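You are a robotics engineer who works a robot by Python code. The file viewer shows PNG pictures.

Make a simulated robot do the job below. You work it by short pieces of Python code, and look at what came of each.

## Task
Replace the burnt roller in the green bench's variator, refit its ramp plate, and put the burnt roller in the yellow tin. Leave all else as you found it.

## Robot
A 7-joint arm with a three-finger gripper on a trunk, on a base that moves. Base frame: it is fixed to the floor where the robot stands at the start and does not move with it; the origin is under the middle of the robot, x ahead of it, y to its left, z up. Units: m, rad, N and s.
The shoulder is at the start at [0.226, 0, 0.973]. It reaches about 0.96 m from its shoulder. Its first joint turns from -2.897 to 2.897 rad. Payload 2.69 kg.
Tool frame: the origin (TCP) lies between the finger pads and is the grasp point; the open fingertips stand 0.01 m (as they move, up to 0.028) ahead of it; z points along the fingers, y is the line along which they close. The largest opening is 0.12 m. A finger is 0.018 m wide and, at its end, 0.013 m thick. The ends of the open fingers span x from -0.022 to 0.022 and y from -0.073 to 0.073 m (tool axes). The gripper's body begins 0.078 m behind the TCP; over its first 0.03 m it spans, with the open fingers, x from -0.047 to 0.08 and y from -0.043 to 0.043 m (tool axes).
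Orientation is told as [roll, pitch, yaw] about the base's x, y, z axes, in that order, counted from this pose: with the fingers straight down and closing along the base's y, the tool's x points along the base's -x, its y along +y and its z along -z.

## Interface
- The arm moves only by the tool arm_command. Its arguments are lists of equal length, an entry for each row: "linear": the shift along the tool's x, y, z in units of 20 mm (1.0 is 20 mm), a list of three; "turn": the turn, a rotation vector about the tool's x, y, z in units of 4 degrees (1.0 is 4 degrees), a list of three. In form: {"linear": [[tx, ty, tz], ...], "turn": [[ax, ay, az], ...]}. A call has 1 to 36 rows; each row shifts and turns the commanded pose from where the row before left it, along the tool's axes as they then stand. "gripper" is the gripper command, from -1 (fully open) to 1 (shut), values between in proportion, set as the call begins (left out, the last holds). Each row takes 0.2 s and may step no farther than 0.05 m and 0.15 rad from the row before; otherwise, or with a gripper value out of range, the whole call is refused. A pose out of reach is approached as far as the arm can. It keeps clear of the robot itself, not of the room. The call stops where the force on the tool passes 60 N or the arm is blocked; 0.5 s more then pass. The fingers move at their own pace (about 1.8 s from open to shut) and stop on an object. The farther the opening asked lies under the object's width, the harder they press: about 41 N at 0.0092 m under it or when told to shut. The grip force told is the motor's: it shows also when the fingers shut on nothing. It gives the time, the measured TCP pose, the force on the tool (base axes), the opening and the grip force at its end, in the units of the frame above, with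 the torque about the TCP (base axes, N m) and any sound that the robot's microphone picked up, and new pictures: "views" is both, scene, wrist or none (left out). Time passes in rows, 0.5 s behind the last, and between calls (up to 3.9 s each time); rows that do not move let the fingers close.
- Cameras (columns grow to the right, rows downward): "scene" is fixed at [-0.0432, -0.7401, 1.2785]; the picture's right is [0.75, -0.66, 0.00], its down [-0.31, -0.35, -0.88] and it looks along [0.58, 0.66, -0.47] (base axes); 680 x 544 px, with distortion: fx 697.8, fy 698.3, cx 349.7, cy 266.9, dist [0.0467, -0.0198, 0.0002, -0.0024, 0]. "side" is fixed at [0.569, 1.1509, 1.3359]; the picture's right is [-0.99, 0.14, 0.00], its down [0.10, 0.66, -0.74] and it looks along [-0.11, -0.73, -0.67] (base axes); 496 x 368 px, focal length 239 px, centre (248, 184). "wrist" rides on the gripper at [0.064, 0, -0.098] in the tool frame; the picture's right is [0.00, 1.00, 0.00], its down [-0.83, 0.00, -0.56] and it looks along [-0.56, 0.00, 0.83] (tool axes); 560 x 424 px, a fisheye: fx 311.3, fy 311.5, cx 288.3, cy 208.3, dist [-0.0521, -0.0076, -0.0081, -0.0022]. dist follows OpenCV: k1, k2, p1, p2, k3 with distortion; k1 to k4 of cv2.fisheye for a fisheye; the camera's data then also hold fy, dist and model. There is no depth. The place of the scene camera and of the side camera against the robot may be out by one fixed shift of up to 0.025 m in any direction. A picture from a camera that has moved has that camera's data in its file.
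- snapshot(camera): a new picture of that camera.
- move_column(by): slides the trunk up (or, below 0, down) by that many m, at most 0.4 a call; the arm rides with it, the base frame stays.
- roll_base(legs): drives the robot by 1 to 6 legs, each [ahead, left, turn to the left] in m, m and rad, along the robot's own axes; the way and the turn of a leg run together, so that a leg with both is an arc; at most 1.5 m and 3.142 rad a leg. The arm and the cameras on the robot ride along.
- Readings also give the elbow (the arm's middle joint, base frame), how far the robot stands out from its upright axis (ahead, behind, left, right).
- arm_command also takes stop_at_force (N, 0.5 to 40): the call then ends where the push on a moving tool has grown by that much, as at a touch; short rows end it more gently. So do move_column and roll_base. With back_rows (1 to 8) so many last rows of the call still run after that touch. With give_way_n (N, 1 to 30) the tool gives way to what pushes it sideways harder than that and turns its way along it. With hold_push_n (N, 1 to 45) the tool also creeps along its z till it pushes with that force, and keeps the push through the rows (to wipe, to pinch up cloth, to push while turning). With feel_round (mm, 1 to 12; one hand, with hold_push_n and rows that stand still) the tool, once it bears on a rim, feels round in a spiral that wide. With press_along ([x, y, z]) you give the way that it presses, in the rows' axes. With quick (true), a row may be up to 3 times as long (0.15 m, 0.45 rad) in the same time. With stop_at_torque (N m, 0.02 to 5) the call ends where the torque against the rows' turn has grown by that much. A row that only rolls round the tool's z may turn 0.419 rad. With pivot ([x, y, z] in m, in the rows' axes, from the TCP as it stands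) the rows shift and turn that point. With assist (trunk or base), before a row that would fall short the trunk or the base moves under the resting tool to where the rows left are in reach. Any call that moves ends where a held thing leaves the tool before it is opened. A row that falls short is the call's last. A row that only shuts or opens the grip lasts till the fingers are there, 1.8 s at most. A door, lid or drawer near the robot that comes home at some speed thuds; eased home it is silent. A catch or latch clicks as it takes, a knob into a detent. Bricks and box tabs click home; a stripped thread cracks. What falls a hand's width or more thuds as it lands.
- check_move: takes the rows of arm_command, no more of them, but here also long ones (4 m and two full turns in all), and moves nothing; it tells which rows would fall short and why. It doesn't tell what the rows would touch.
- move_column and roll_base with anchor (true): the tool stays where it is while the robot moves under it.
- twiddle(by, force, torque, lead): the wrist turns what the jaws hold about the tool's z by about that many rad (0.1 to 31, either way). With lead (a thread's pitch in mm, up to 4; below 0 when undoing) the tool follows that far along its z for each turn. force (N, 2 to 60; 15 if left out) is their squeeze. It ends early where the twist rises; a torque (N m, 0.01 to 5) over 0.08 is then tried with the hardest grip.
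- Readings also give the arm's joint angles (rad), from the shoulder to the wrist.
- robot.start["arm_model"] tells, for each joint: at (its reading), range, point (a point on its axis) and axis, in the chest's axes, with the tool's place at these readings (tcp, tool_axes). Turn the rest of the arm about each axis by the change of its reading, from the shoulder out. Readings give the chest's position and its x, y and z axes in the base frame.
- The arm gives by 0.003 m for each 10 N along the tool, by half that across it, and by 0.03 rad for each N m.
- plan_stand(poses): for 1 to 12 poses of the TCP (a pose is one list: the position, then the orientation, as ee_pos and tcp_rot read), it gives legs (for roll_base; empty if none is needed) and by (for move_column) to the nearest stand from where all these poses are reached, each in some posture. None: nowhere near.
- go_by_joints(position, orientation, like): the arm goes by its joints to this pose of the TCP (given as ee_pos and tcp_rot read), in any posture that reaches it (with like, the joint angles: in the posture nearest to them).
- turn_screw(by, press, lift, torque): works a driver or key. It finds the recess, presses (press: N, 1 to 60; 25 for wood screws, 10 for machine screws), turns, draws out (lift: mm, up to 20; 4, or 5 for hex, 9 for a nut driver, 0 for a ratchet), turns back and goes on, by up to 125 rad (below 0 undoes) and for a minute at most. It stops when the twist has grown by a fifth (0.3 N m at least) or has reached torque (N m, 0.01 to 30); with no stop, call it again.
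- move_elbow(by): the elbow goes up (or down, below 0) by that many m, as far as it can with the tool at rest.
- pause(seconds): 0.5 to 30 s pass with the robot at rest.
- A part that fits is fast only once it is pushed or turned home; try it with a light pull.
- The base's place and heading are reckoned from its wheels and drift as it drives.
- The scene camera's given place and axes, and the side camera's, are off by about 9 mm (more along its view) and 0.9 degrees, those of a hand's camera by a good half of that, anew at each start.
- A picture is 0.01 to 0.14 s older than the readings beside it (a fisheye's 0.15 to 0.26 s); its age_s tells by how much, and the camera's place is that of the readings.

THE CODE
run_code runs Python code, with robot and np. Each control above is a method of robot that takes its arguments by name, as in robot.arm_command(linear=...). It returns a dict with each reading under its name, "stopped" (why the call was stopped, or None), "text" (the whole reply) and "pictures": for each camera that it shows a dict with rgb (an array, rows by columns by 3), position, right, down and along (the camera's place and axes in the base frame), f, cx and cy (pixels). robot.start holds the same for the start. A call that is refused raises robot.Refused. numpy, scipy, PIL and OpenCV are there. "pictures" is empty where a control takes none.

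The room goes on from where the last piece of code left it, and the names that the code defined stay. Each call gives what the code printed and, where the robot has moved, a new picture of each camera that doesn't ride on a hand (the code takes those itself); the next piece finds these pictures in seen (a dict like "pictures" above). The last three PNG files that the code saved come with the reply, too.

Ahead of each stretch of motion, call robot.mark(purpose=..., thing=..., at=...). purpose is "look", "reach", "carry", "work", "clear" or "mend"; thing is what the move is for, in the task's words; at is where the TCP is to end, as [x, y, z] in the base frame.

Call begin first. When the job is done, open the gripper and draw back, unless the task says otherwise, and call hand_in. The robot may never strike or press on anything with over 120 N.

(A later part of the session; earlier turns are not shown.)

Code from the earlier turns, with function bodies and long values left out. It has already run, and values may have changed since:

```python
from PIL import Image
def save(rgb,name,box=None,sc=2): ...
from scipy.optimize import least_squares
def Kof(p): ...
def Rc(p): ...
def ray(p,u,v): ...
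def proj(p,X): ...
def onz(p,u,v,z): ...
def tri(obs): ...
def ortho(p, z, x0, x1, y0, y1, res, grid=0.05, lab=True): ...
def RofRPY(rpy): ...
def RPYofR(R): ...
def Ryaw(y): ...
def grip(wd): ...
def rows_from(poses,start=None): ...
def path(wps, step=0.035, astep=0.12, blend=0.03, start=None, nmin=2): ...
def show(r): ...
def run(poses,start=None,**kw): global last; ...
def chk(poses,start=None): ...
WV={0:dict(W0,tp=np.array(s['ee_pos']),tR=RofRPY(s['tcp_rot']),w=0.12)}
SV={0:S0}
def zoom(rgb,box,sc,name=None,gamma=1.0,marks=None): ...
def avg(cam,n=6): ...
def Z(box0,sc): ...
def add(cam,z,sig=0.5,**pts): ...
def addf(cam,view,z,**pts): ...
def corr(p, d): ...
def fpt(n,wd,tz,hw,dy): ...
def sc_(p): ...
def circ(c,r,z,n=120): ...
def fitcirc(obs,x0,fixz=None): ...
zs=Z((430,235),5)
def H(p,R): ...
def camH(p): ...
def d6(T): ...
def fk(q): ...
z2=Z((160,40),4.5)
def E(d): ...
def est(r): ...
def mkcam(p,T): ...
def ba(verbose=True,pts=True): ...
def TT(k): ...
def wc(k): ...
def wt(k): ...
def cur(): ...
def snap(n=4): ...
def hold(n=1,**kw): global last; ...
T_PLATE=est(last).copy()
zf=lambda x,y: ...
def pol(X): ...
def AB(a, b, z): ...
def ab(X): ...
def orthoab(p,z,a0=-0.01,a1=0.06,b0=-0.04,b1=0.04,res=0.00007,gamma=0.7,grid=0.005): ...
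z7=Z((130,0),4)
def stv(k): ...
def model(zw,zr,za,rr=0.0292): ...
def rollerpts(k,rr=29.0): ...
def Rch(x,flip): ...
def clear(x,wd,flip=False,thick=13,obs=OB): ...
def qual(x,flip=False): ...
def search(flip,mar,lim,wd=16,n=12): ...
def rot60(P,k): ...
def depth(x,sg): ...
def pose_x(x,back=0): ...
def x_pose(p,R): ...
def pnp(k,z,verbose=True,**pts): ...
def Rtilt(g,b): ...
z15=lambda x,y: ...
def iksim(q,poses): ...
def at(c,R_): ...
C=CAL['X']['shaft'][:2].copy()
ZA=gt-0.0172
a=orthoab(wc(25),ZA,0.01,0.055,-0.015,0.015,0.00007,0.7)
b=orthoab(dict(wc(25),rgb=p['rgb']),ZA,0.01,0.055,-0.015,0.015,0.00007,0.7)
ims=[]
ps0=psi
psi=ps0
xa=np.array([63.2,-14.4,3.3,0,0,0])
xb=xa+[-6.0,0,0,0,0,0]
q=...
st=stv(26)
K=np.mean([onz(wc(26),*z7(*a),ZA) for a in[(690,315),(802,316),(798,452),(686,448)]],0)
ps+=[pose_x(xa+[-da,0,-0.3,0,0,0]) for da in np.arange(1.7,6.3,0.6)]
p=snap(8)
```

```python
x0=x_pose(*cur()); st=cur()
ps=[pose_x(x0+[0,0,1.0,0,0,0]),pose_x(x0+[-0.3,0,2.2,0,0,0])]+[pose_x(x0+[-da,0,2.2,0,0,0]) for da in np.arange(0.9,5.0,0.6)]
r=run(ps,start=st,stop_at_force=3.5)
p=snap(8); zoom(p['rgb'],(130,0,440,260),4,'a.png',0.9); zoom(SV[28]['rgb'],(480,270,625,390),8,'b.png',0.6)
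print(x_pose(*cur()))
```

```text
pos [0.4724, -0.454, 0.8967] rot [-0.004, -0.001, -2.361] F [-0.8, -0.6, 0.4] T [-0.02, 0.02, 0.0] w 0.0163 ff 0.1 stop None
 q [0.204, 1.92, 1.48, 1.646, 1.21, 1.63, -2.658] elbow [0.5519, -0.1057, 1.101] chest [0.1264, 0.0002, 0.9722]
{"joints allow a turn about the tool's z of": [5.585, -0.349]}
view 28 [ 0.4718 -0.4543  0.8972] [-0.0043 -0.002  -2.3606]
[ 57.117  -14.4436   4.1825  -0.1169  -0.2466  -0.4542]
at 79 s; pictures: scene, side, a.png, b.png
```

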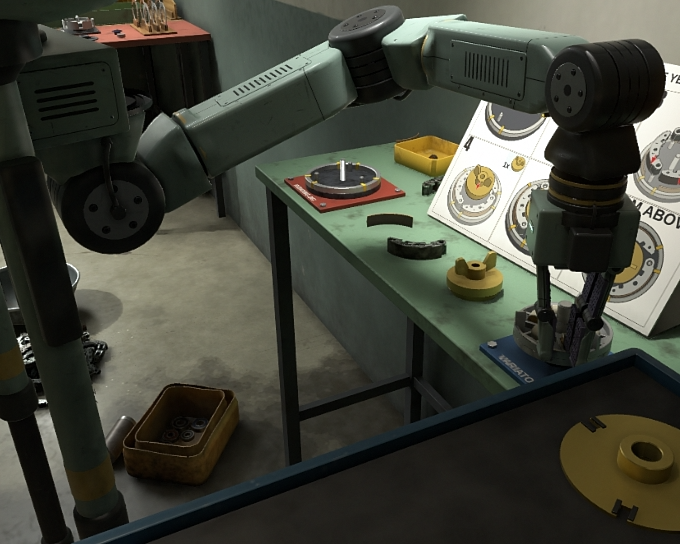

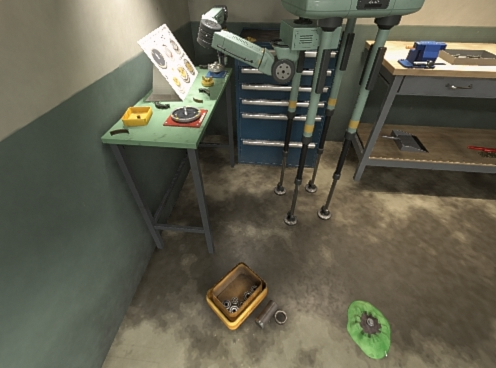

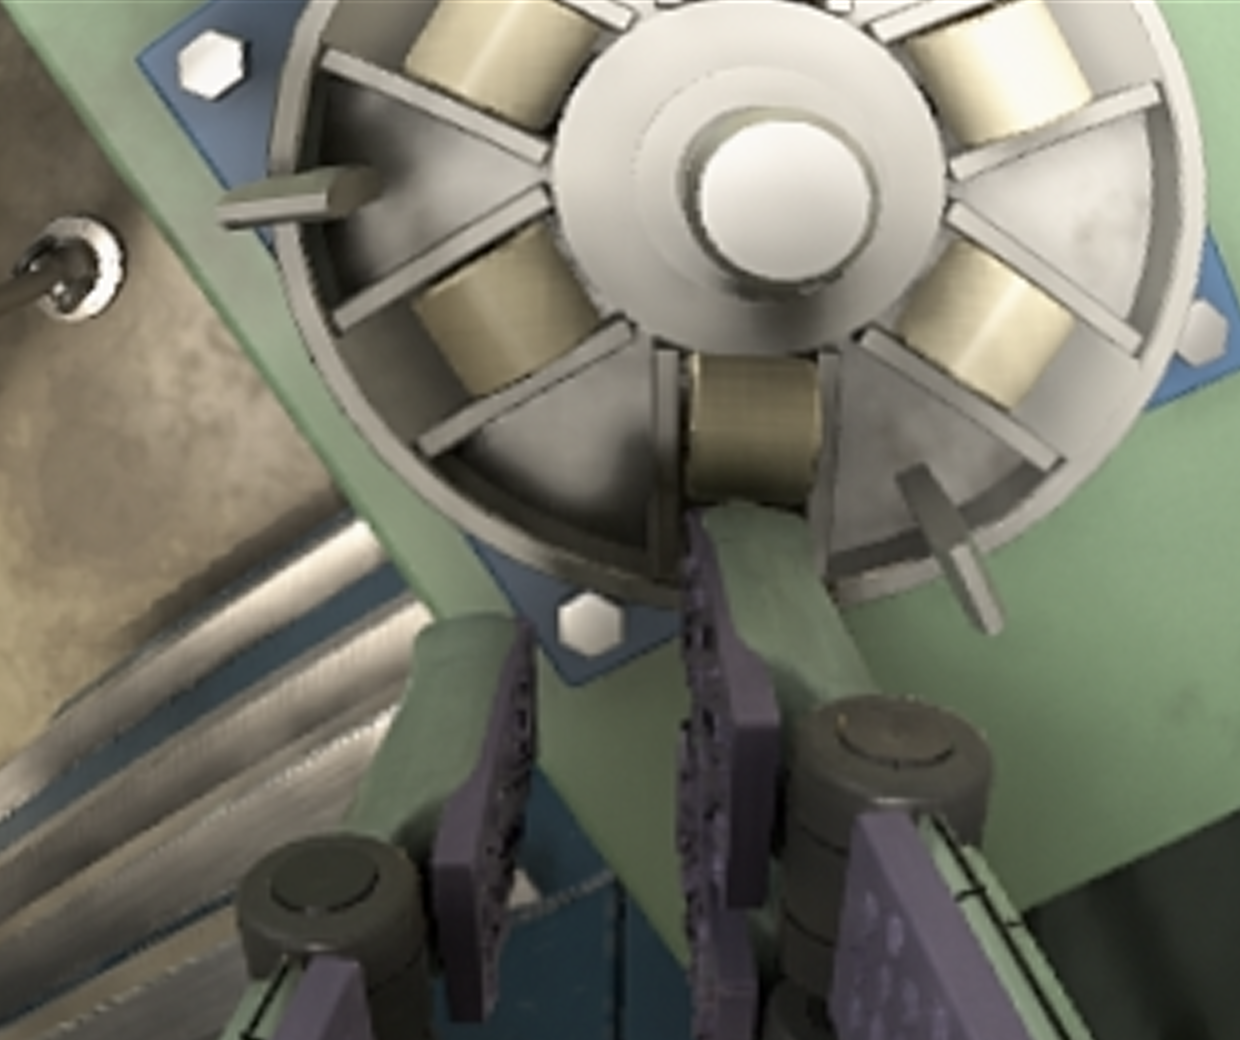

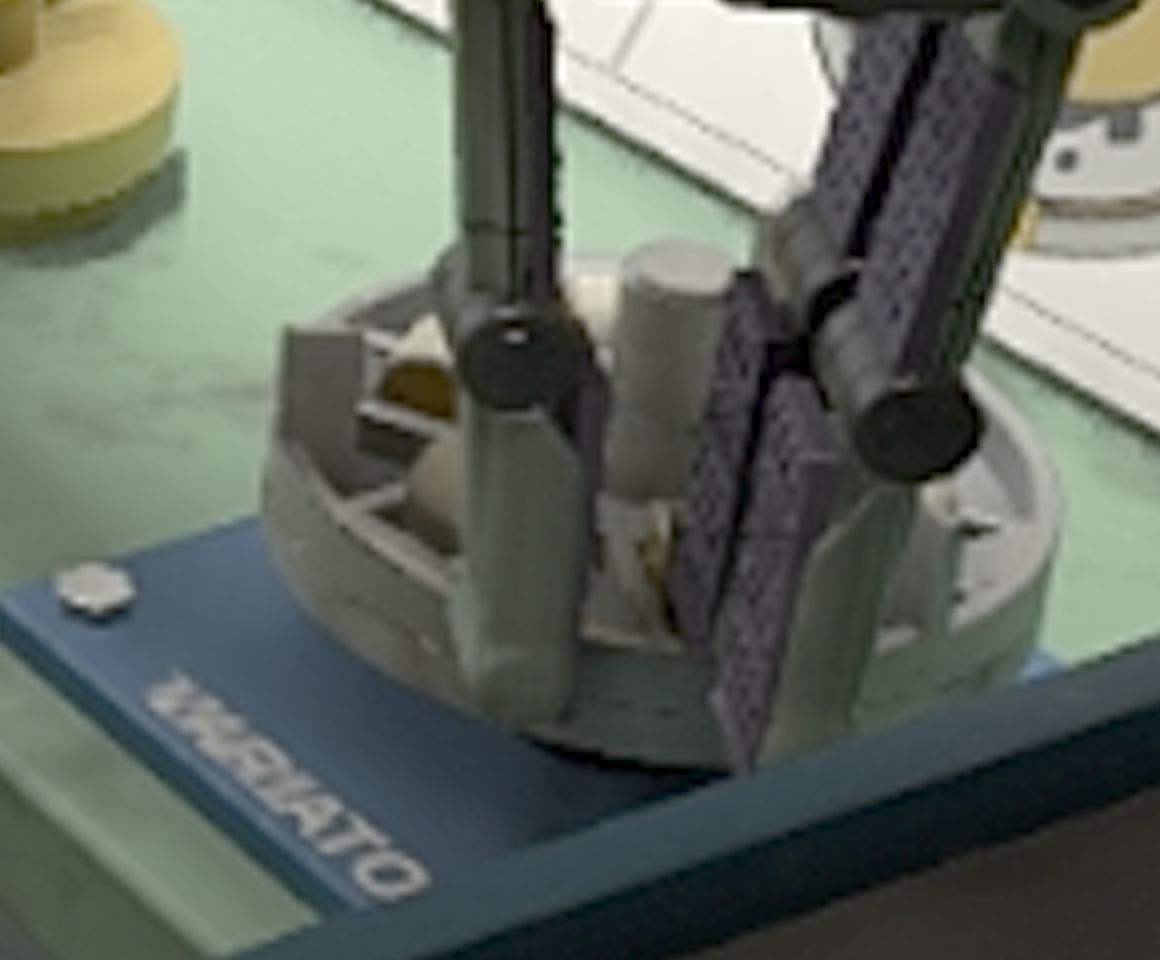

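```python
x0=x_pose(*cur())
PC=np.array([0.2885,-0.6232]); RG=Ryaw(np.radians(45))
robot.mark(purpose='clear',thing='new roller',at=pose_x(x0+[4,0,30,0,0,0])[0].tolist())
ps=[pose_x(x0+d) for d in([1.5,0,0.3,0,0,0],[3.5,0,4,0,0,0],[4,0,14,0,0,0],[4,0,30,0,0,0])]
w_=[([0.455,-0.47,1.02],Ryaw(np.radians(175))),([0.40,-0.53,1.052],Ryaw(np.radians(130))),([*PC,1.052],Ryaw(np.radians(52))),([*PC,1.015],RG)]
ps+=path(w_,step=0.028,astep=0.14,blend=0.02,start=ps[-1]); c_=chk(ps)
if 'every row' in c_['text']:
    robot.mark(purpose='reach',thing='ramp plate',at=[*PC,0.988])
    r=run(ps[:4]+ps[4:5]) if False else None
    L=ps
    # the fingers open only once they are above the guide posts
    r=run(ps[:4])
    p=snap(4); zoom(p['rgb'],(130,0,440,260),3,'c.png',0.9)
    r=run(path(w_,step=0.028,astep=0.14,blend=0.02),gripper=grip(0.044))
    p=snap(8); zoom(p['rgb'],(160,40,420,290),4.5,'a.png',0.7); zoom(SV[30]['rgb'],(500,280,680,544),4,'b.png',0.6)
```

```text
29 every row is in reach
pos [0.4684, -0.4562, 0.9287] rot [-0.004, -0.002, -2.361] F [0.6, -0.7, -1.4] T [0.01, 0.01, 0.02] w 0.0163 ff 0.0 stop None
 q [0.22, 1.96, 1.449, 1.6, 1.169, 1.672, -2.648] elbow [0.5421, -0.107, 1.1146] chest [0.1264, 0.0002, 0.9722]
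{"joints allow a turn about the tool's z of": [5.585, -0.349]}
view 29 [ 0.4683 -0.4568  0.9283] [-0.0054 -0.0031 -2.3593]
pos [0.2903, -0.624, 1.0106] rot [-0.004, -0.006, 0.787] F [0.3, -0.4, 0.7] T [-0.01, 0.03, 0.01] w 0.0442 ff 0.0 stop None
 q [1.014, 1.937, 1.375, 0.85, 1.415, 1.958, 0.426] elbow [0.3732, -0.3014, 1.1074] chest [0.1263, 0.0011, 0.9715]
{"joints allow a turn about the tool's z of": [2.443, -3.491]}
view 30 [ 0.29   -0.6238  1.0119] [-0.003  -0.0066  0.7864]
at 86 s; pictures: scene, side, c.png, a.png, b.png
```

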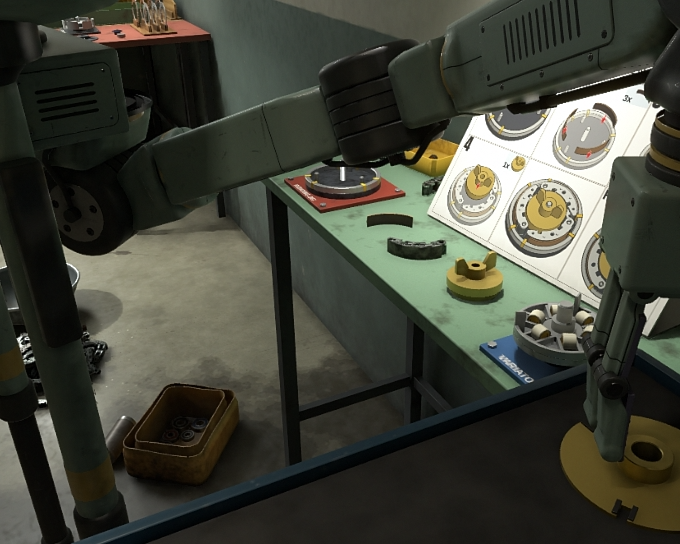

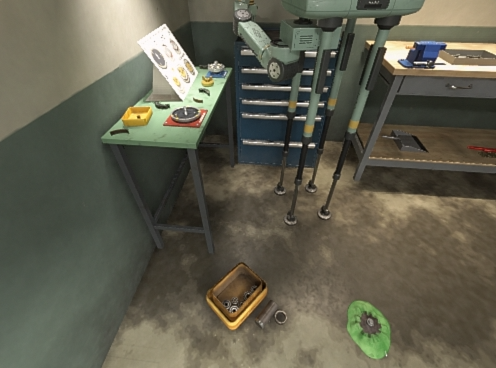

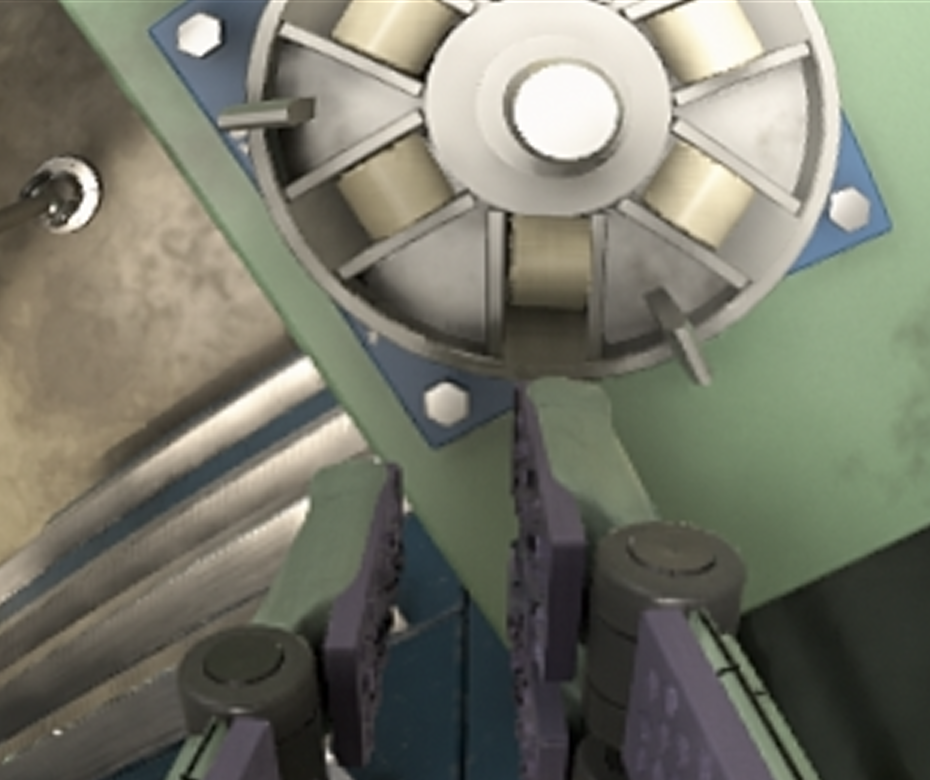

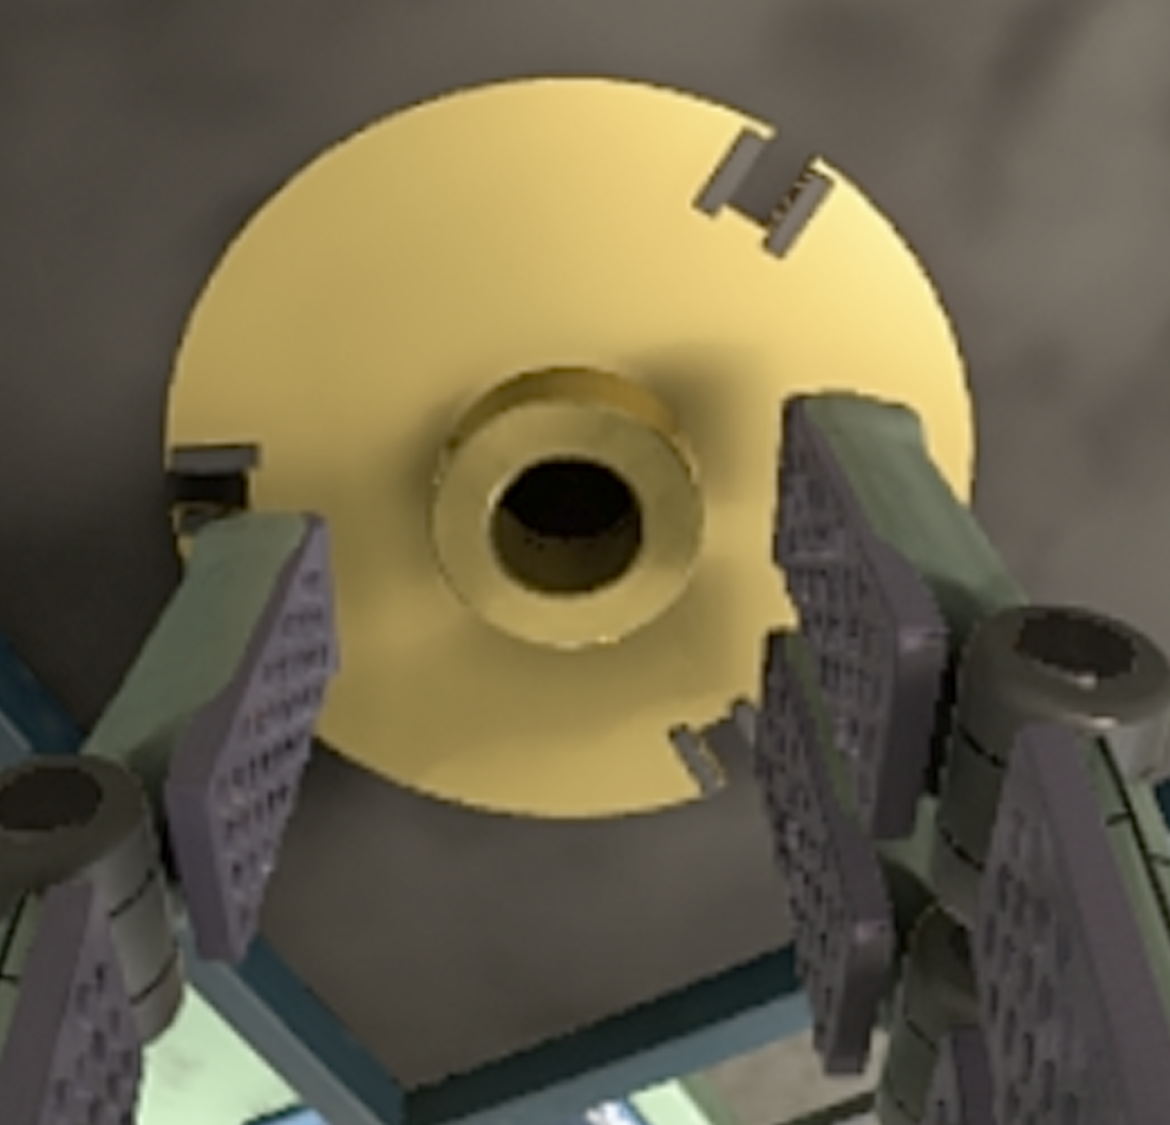

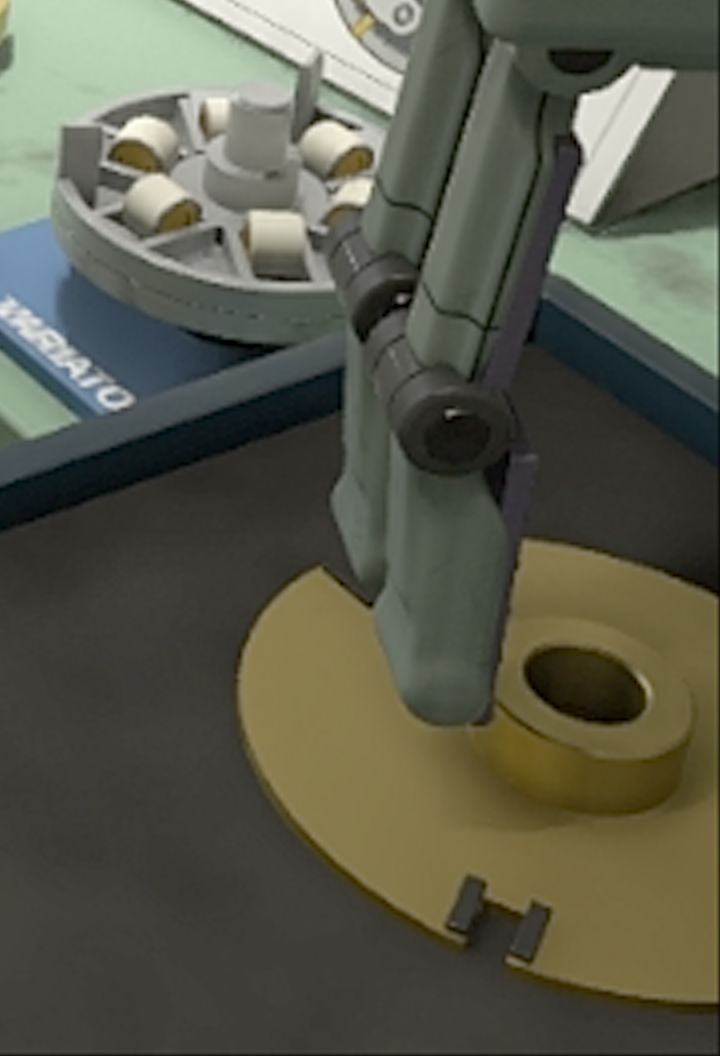

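```python
from scipy.ndimage import map_coordinates, gaussian_filter1d
def onplane_t(k,u,v,z):
    o,d=ray(wt(k),u,v); return o+d*(z-o[2])/d[2]
def discfit(k,x0,rad=0.048,nrm=None):
    c=wt(k); im=WV[k]['rgb'].astype(float); Y=(im[...,0]-im[...,2])+0.8*(im[...,0]-im[...,1]); x=np.array(x0,float)
    nrm=TT(k)[:3,:3].T@[0,0,-1] if nrm is None else nrm
    ang=np.radians([a for a in range(0,360,2) if (a<=20 or 40<=a<=78 or 168<=a<=212 or 280<=a)])
    for it in range(3):
        U=[]
        for a in ang:
            rs=rad+np.linspace(-0.003,0.003,61); P=x+np.stack([rs*np.cos(a),rs*np.sin(a),0*rs],1); uv=proj(c,P)
            g=gaussian_filter1d(map_coordinates(Y,[uv[:,1],uv[:,0]],order=1),3,order=1); U.append(uv[np.argmin(g)])
        rays=[ray(c,*u) for u in U]
        f=lambda x:np.array([np.linalg.norm(o+d*((x-o)@nrm)/(d@nrm)-x)-rad for o,d in rays])
        o_=least_squares(f,x,loss='soft_l1',f_scale=0.0002,x_scale=0.001); x=o_.x
    return x,np.std(o_.fun)
d2=discfit(2,[0,0.001,0.058]); d3=discfit(3,[0,0,0.031]); d4=discfit(4,[0,0,0.031]); d30=discfit(30,[0.002,0.001,0.052])
print(d2,d3,d4,d30)
for k,d in((2,d2),(3,d3),(30,d30)): print(k,(TT(k)@np.r_[d[0],1])[:3])
def notch(k,d,pts):
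    P=np.mean([onplane_t(k,*z2(*a),d[2]-0.001) for a in pts],0)-d; return np.degrees(np.arctan2(P[1],P[0]))
print(notch(4,d4[0],[(703,272),(768,183),(866,248),(805,335)]),notch(4,d4[0],[(112,541),(211,539),(221,637),(125,641)]))
print(notch(30,d30[0],[(694,203),(746,130),(834,181),(781,259)]))
```

```text
(array([-0.0007,  0.0018,  0.0572]), np.float64(0.0002758291738184232)) (array([-0.    ,  0.0008,  0.029 ]), np.float64(0.0003544454775965353)) (array([-0.0001,  0.0008,  0.029 ]), np.float64(0.00021939980631111098)) (array([0.0022, 0.0018, 0.0504]), np.float64(8.304506978531793e-05))
2 [ 0.5222 -0.4239  0.8775]
3 [ 0.5218 -0.4236  0.8789]
30 [ 0.2875 -0.624   0.9615]
30.747339896451635 -89.19946681193476
30.26584547315431
at 86 s; pictures: none, as the robot has not moved
```

```python
st=stv(30); pc=(TT(30)@np.r_[d30[0],1])[:3]; RG=Ryaw(np.radians(45.5))
g=pc-RG@np.array([0,0.0007,0.0283])
r=run(path([(g+[0,0,0.015],RG),(g+[0,0,0.004],RG)],step=0.005,blend=0.002,start=st)+[(g+[0,0,dz],RG) for dz in(0.0025,0.001,0)],start=st,stop_at_force=3)
print(cur()[0],g)
r=hold(3,gripper=grip(0.021))
p=snap(6); zoom(p['rgb'],(160,40,420,290),4.5,'a.png',0.7); print(discfit(31,[0,0,0.029]))
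p0,Rr=cur()
robot.mark(purpose='carry',thing='ramp plate',at=T_PLATE[:3,3].tolist())
r=run(path([(p0+[0,0,0.035],Rr)],step=0.007))
p=snap(6); zoom(p['rgb'],(160,40,420,290),4.5,'b.png',0.7); print(discfit(32,[0,0,0.029])); zoom(SV[32]['rgb'],(500,280,680,544),4,'c.png',0.6)
```

```text
pos [0.2879, -0.6252, 0.9902] rot [-0.002, 0.002, 0.794] F [-0.7, 0.3, 0.7] T [0.0, -0.02, 0.04] w 0.0442 ff 0.1 stop stopped in row 8: the force on the tool changed by as much as was asked; the commanded pose now lies on the row's line, as far along as the tool got
 q [0.984, 1.904, 1.374, 0.922, 1.412, 1.922, 0.379] elbow [0.3828, -0.2994, 1.0928] chest [0.1264, 0.0011, 0.9715]
{"joints allow a turn about the tool's z of": [2.618, -3.491], 'stopped in row 8': "the force on the tool changed by as much as was asked; the commanded pose now lies on the row's line, as far along as the tool got"}
[ 0.287  -0.6245  0.991 ] [ 0.288  -0.6245  0.9898]
pos [0.2879, -0.6251, 0.9904] rot [-0.002, 0.002, 0.794] F [-0.6, 0.3, 0.0] T [-0.03, -0.04, 0.02] w 0.0288 ff 32.4 stop None
 q [0.984, 1.906, 1.374, 0.92, 1.412, 1.922, 0.379] elbow [0.3828, -0.2994, 1.0928] chest [0.1264, 0.0011, 0.9715]
{'mean force': [0.22, -0.35, 0.57], "joints allow a turn about the tool's z of": [2.618, -3.491]}
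view 31 [ 0.2874 -0.6245  0.9919] [-0.0022  0.0018  0.7962]
(array([-0.001 ,  0.0007,  0.0284]), np.float64(0.00025947887180821324))
pos [0.2872, -0.6253, 1.0237] rot [-0.002, 0.002, 0.794] F [0.1, 0.9, -0.5] T [0.0, -0.02, 0.04] w 0.0288 ff 31.3 stop None
 q [1.038, 1.958, 1.377, 0.801, 1.41, 1.97, 0.436] elbow [0.3649, -0.3028, 1.1139] chest [0.1264, 0.001, 0.9715]
{"joints allow a turn about the tool's z of": [2.443, -3.491]}
view 32 [ 0.2873 -0.6251  1.0251] [-0.0011  0.0022  0.7952]
(array([-0.001 ,  0.0006,  0.0284]), np.float64(0.00020620840520539372))
at 91 s; pictures: scene, side, a.png, b.png, c.png
```

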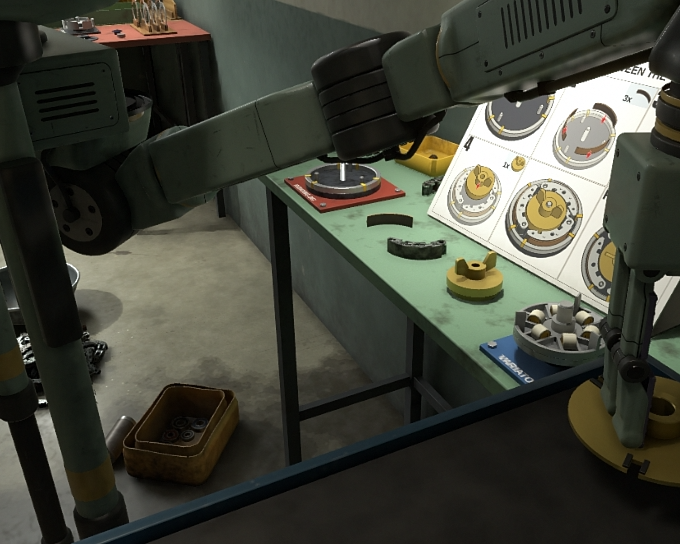

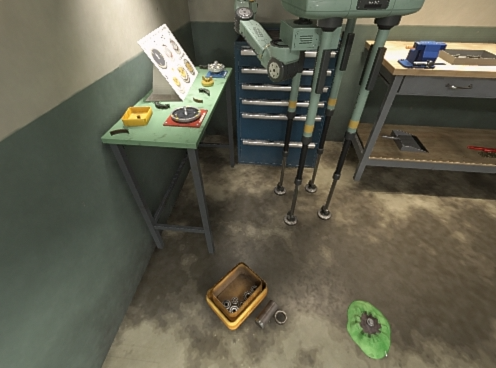

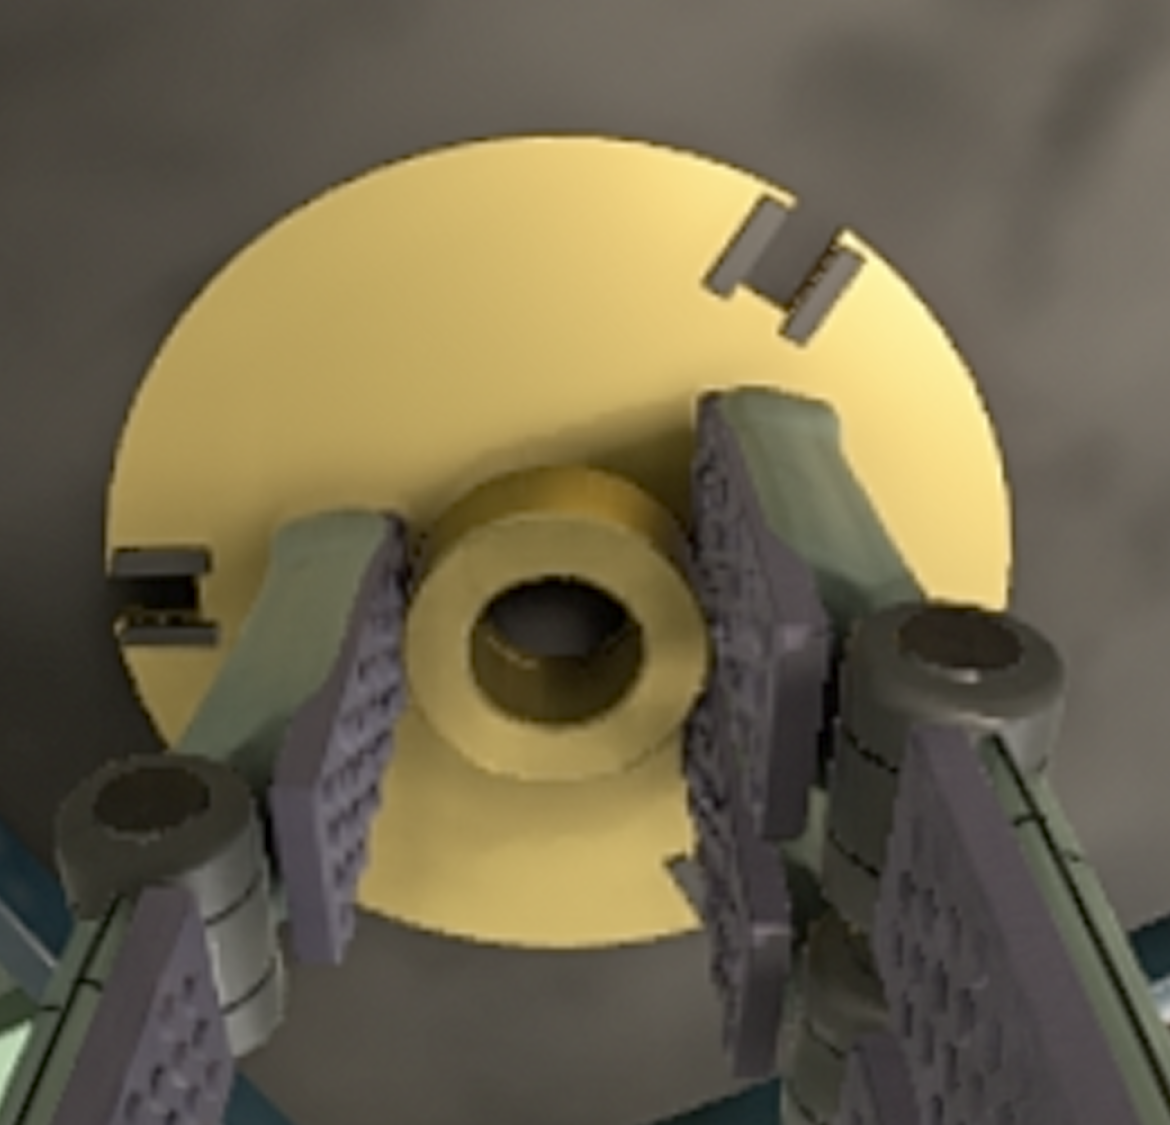

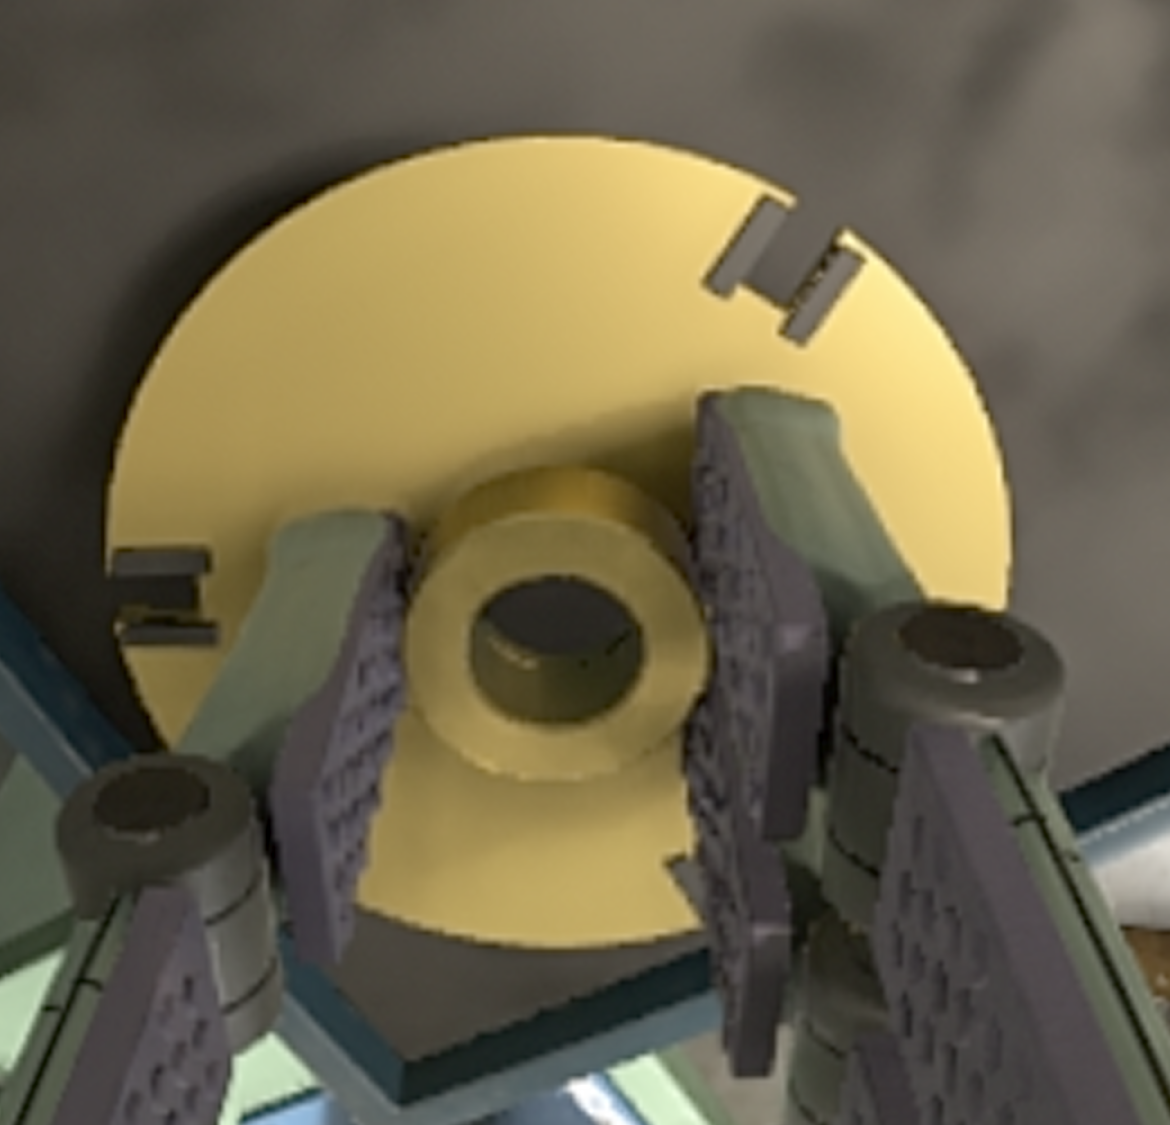

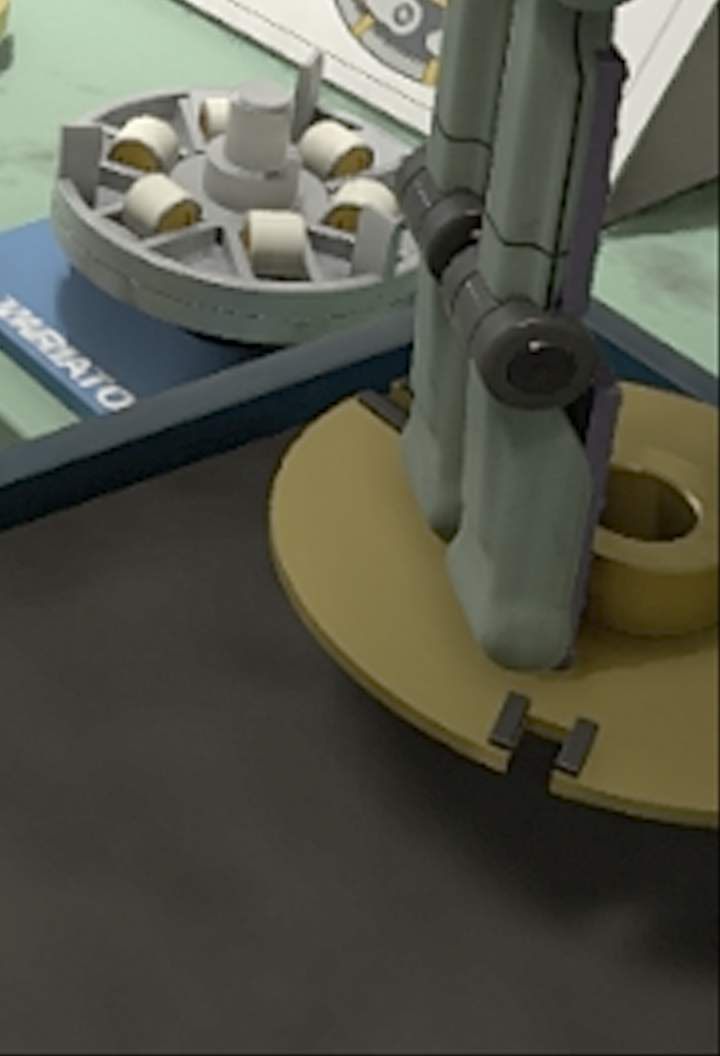

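```python
d32=discfit(32,[0,0,0.029])[0]
print(notch(32,d32,[(702,281),(767,194),(865,255),(803,346)]),notch(32,d32,[(111,549),(209,547),(219,643),(123,646)]))
RF=Ryaw(-0.25); tg=np.r_[C,0]-RF@np.r_[d32[:2],0]; print(tg)
p0,Rr=cur()
w_=[([0.45,-0.495,1.027],Ryaw(np.radians(5))),([tg[0],tg[1],0.965],RF),([tg[0],tg[1],0.934],RF)]
ps=path(w_,step=0.017,astep=0.075,blend=0.02); c_=chk(ps)
if 'every row' in c_['text']:
    r=run(ps)
    p=snap(8); zoom(p['rgb'],(160,40,420,290),4.5,'a.png',0.7); zoom(SV[33]['rgb'],(470,215,660,395),6,'b.png',0.6); print(discfit(33,[0,0,0.029]))
```

```text
30.68124126513366 -88.70364828158488
[ 0.5211 -0.4243  0.    ]
23 every row is in reach
pos [0.5209, -0.4237, 0.9345] rot [0.004, 0.003, -0.246] F [0.6, -0.7, -1.5] T [0.02, 0.0, 0.03] w 0.0288 ff 31.6 stop None
 q [0.124, 1.857, 1.332, 1.593, 1.269, 1.798, 1.6] elbow [0.5632, -0.0743, 1.0797] chest [0.1263, 0.0006, 0.9715]
{"joints allow a turn about the tool's z of": [1.396, -4.712]}
view 33 [ 0.5206 -0.4233  0.9361] [ 0.0045  0.0029 -0.2447]
(array([-0.001 ,  0.0007,  0.0288]), np.float64(0.00020905281246360666))
at 96 s; pictures: scene, side, a.png, b.png
```

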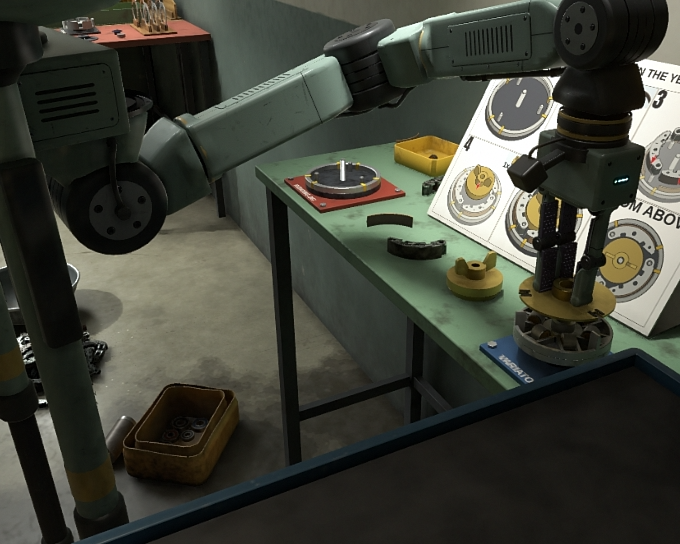

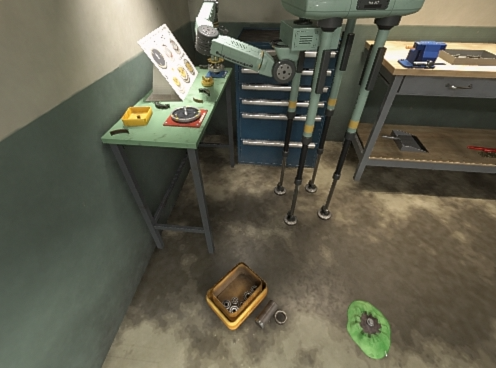

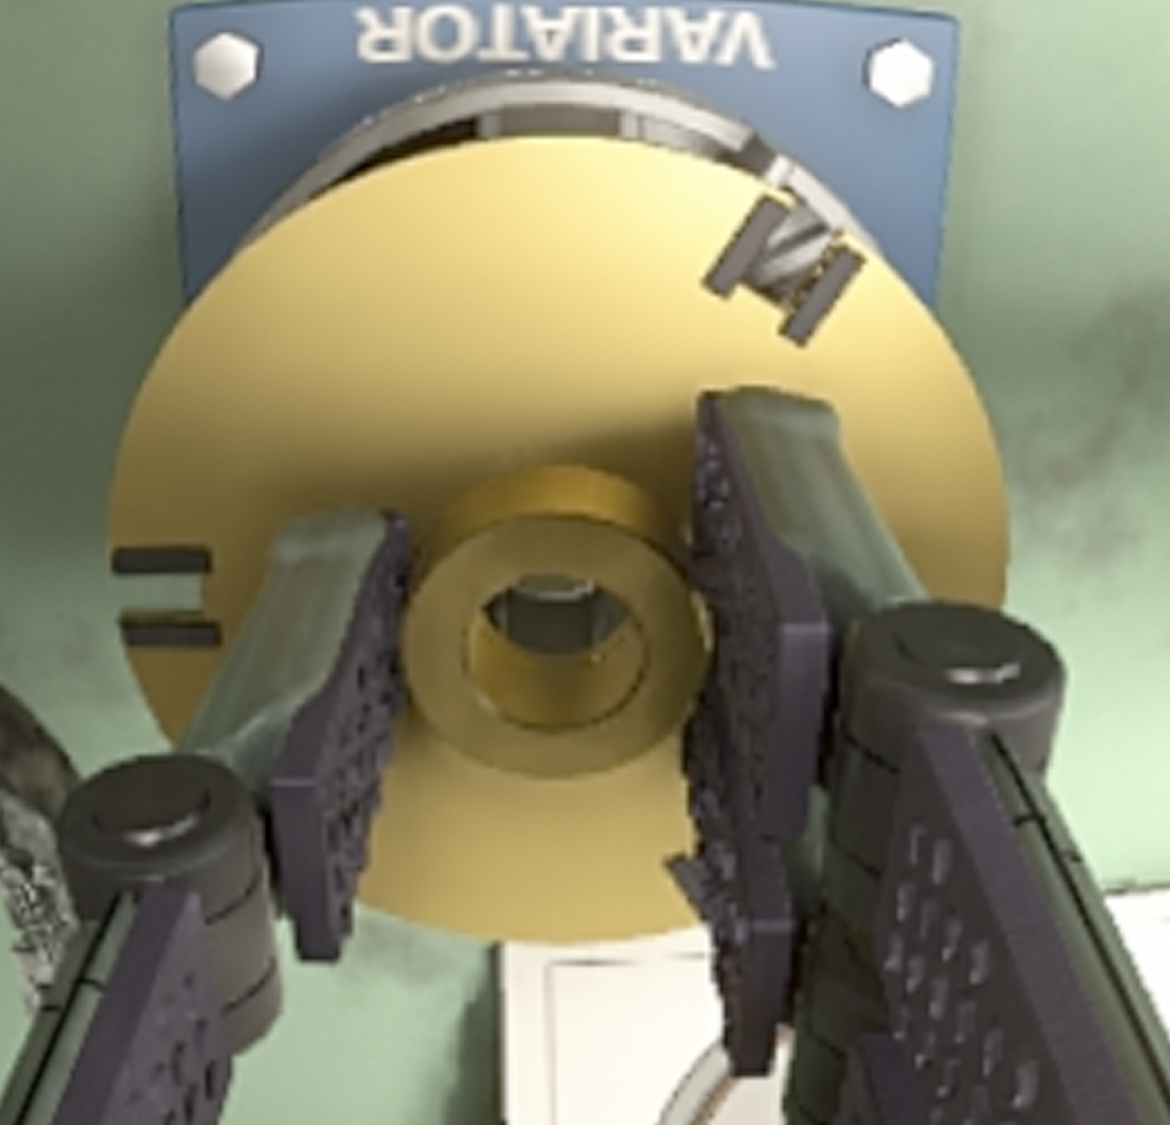

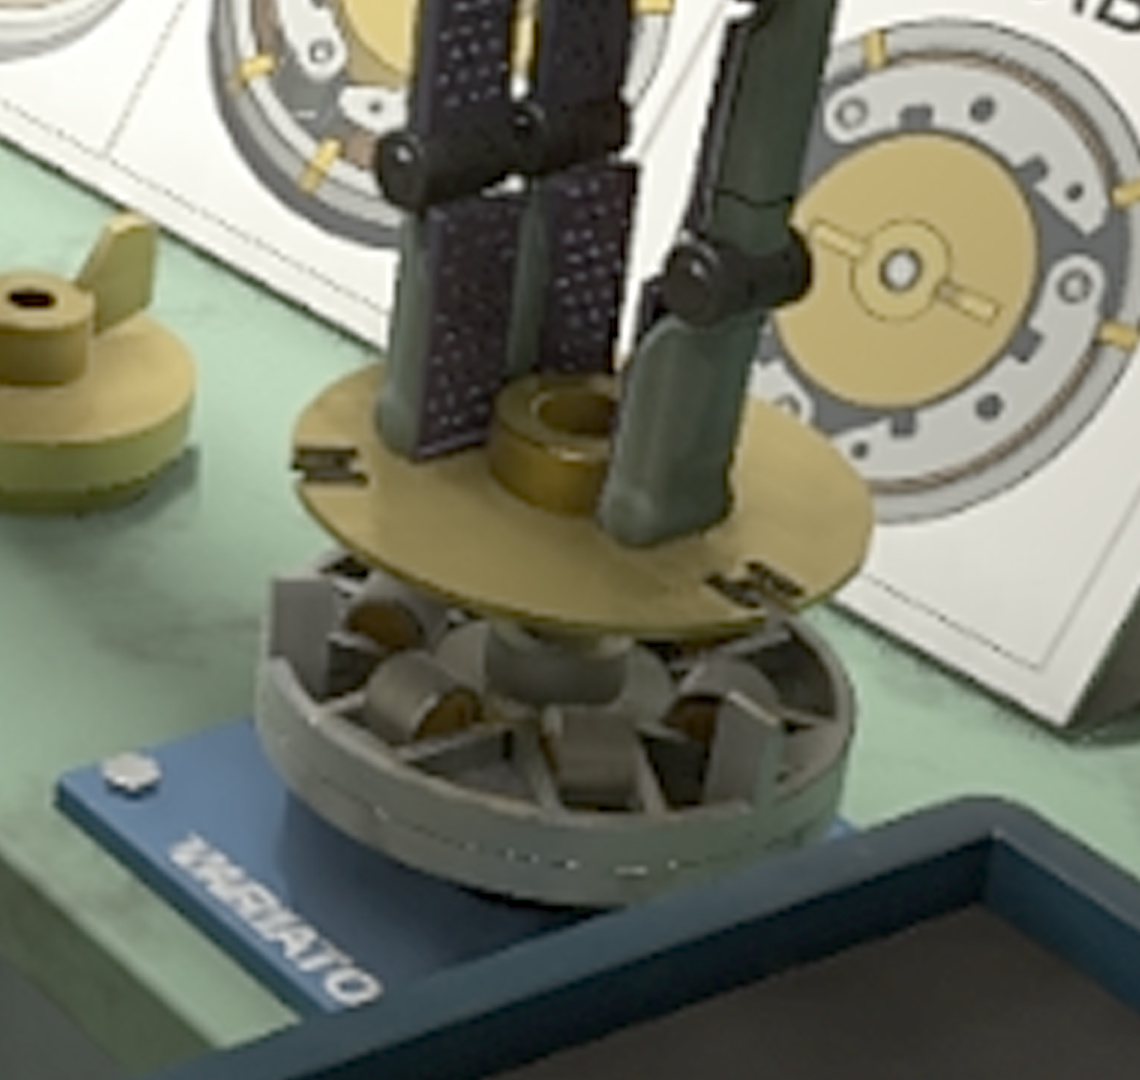

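```python
pnp(33,z2,bFR=(226,65),bFL=(900,73),shR=None) if False else None
pnp(33,z2,bFR=(226,65),bFL=(900,73),cFL=(958,22),g2o=(786,160))
d33=discfit(33,[0,0,0.029],nrm=np.array([0,0,1.]))[0]; d3_=discfit(3,[0,0,0.029],nrm=np.array([0,0,1.]))[0]
print('now',(TT(33)@np.r_[d33,1])[:3],RPYofR(TT(33)[:3,:3]),'ref',(TT(3)@np.r_[d3_,1])[:3],RPYofR(TT(3)[:3,:3]),'C',C)
e=onz(wc(33),*z2(553,598),0.8935); print('shaft far edge',e,e[:2]-0.008*np.array([np.cos(-0.25),np.sin(-0.25)]))
zb=Z((470,215),6)
print('scene disc now',fitcirc([(sc_(SV[33]),[zb(*a) for a in[(292,440),(310,402),(370,369),(800,424),(855,468),(875,520),(850,572),(660,627),(520,608),(400,560),(325,503)]])],[0.52,-0.424,0.048,0.906],(TT(33)@np.r_[d33,1])[2]))
print('scene disc ref',fitcirc([(sc_(SV[1]),[zs(*a) for a in[(610,296),(480,328),(436,375),(470,460),(580,520),(720,540),(880,500),(913,440),(860,365)]])],[0.52,-0.424,0.048,0.878],0.878))
zoom(WV[33]['rgb'],(250,140,320,220),12,'a.png',0.6,proj(wc(33),circ(C,0.008,0.8935,60)))
```

```text
pnp [ 0.0004 -0.0006 -0.0019  0.0018  0.001  -0.0008] rms px 0.33679542290829984
now [ 0.5212 -0.4234  0.9093] [ 0.0027  0.0039 -0.2439] ref [ 0.5218 -0.4236  0.879 ] [ 0.0001  0.0024 -0.2492] C [ 0.5221 -0.4239]
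shaft far edge [ 0.5293 -0.4259  0.8935] [ 0.5216 -0.4239]
scene disc now (array([ 0.5152, -0.4277,  0.047 ,  0.9093]), np.float64(0.0008408190870770406))
scene disc ref (array([ 0.5212, -0.4249,  0.0483,  0.878 ]), np.float64(0.0006682149450720554))
at 96 s; pictures: a.png
```

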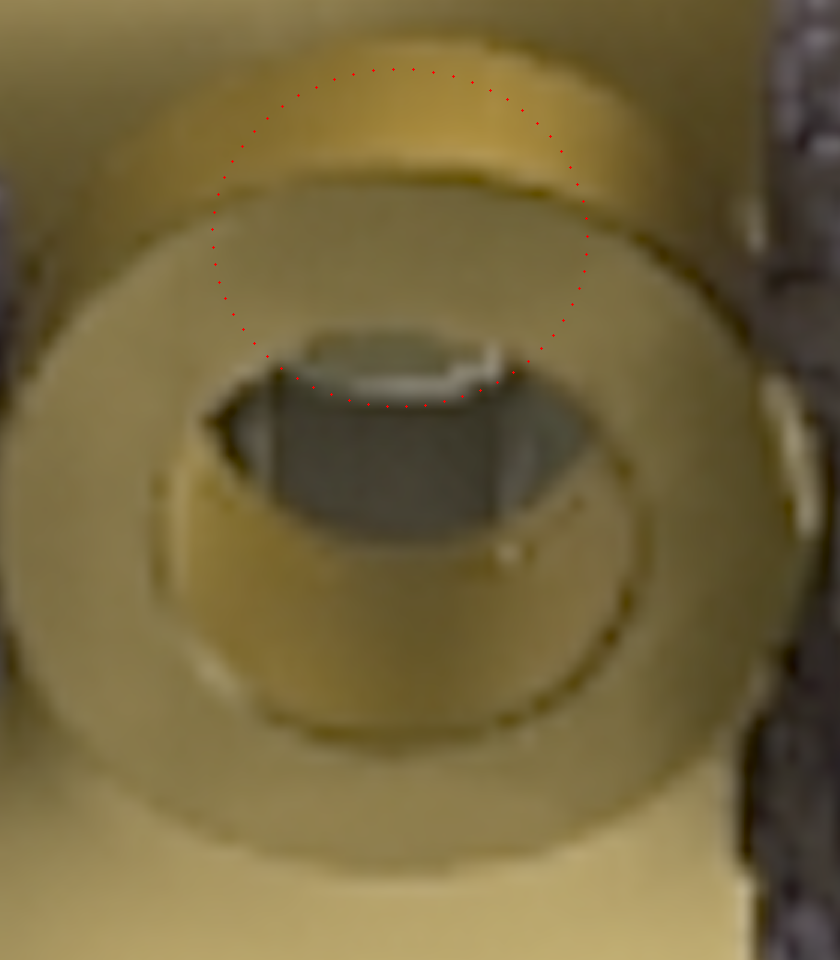

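```python
print(WV[33]['age_s'])
last=robot.pause(seconds=0.5); show(last)
p=snap(6); zoom(p['rgb'],(160,40,420,290),4.5,'a.png',0.7); zoom(SV[34]['rgb'],(470,215,660,395),6,'b.png',0.6)
print(np.abs(p['rgb'].astype(int)-WV[33]['rgb']).mean())
```

```text
0.202
pos [0.5209, -0.4237, 0.9347] rot [0.002, 0.003, -0.245] F [-0.3, 0.7, -1.6] T [0.03, -0.03, 0.0] w 0.0288 ff 31.9 stop None
 q [0.124, 1.857, 1.332, 1.593, 1.269, 1.796, 1.6] elbow [0.5632, -0.0743, 1.0797] chest [0.1264, 0.0006, 0.9719]
{'mean force': [0.2, -0.29, -1.37]}
view 34 [ 0.5206 -0.4237  0.9362] [ 0.0025  0.0029 -0.2444]
5.7419165543575925
at 97 s; pictures: scene, side, a.png, b.png
```

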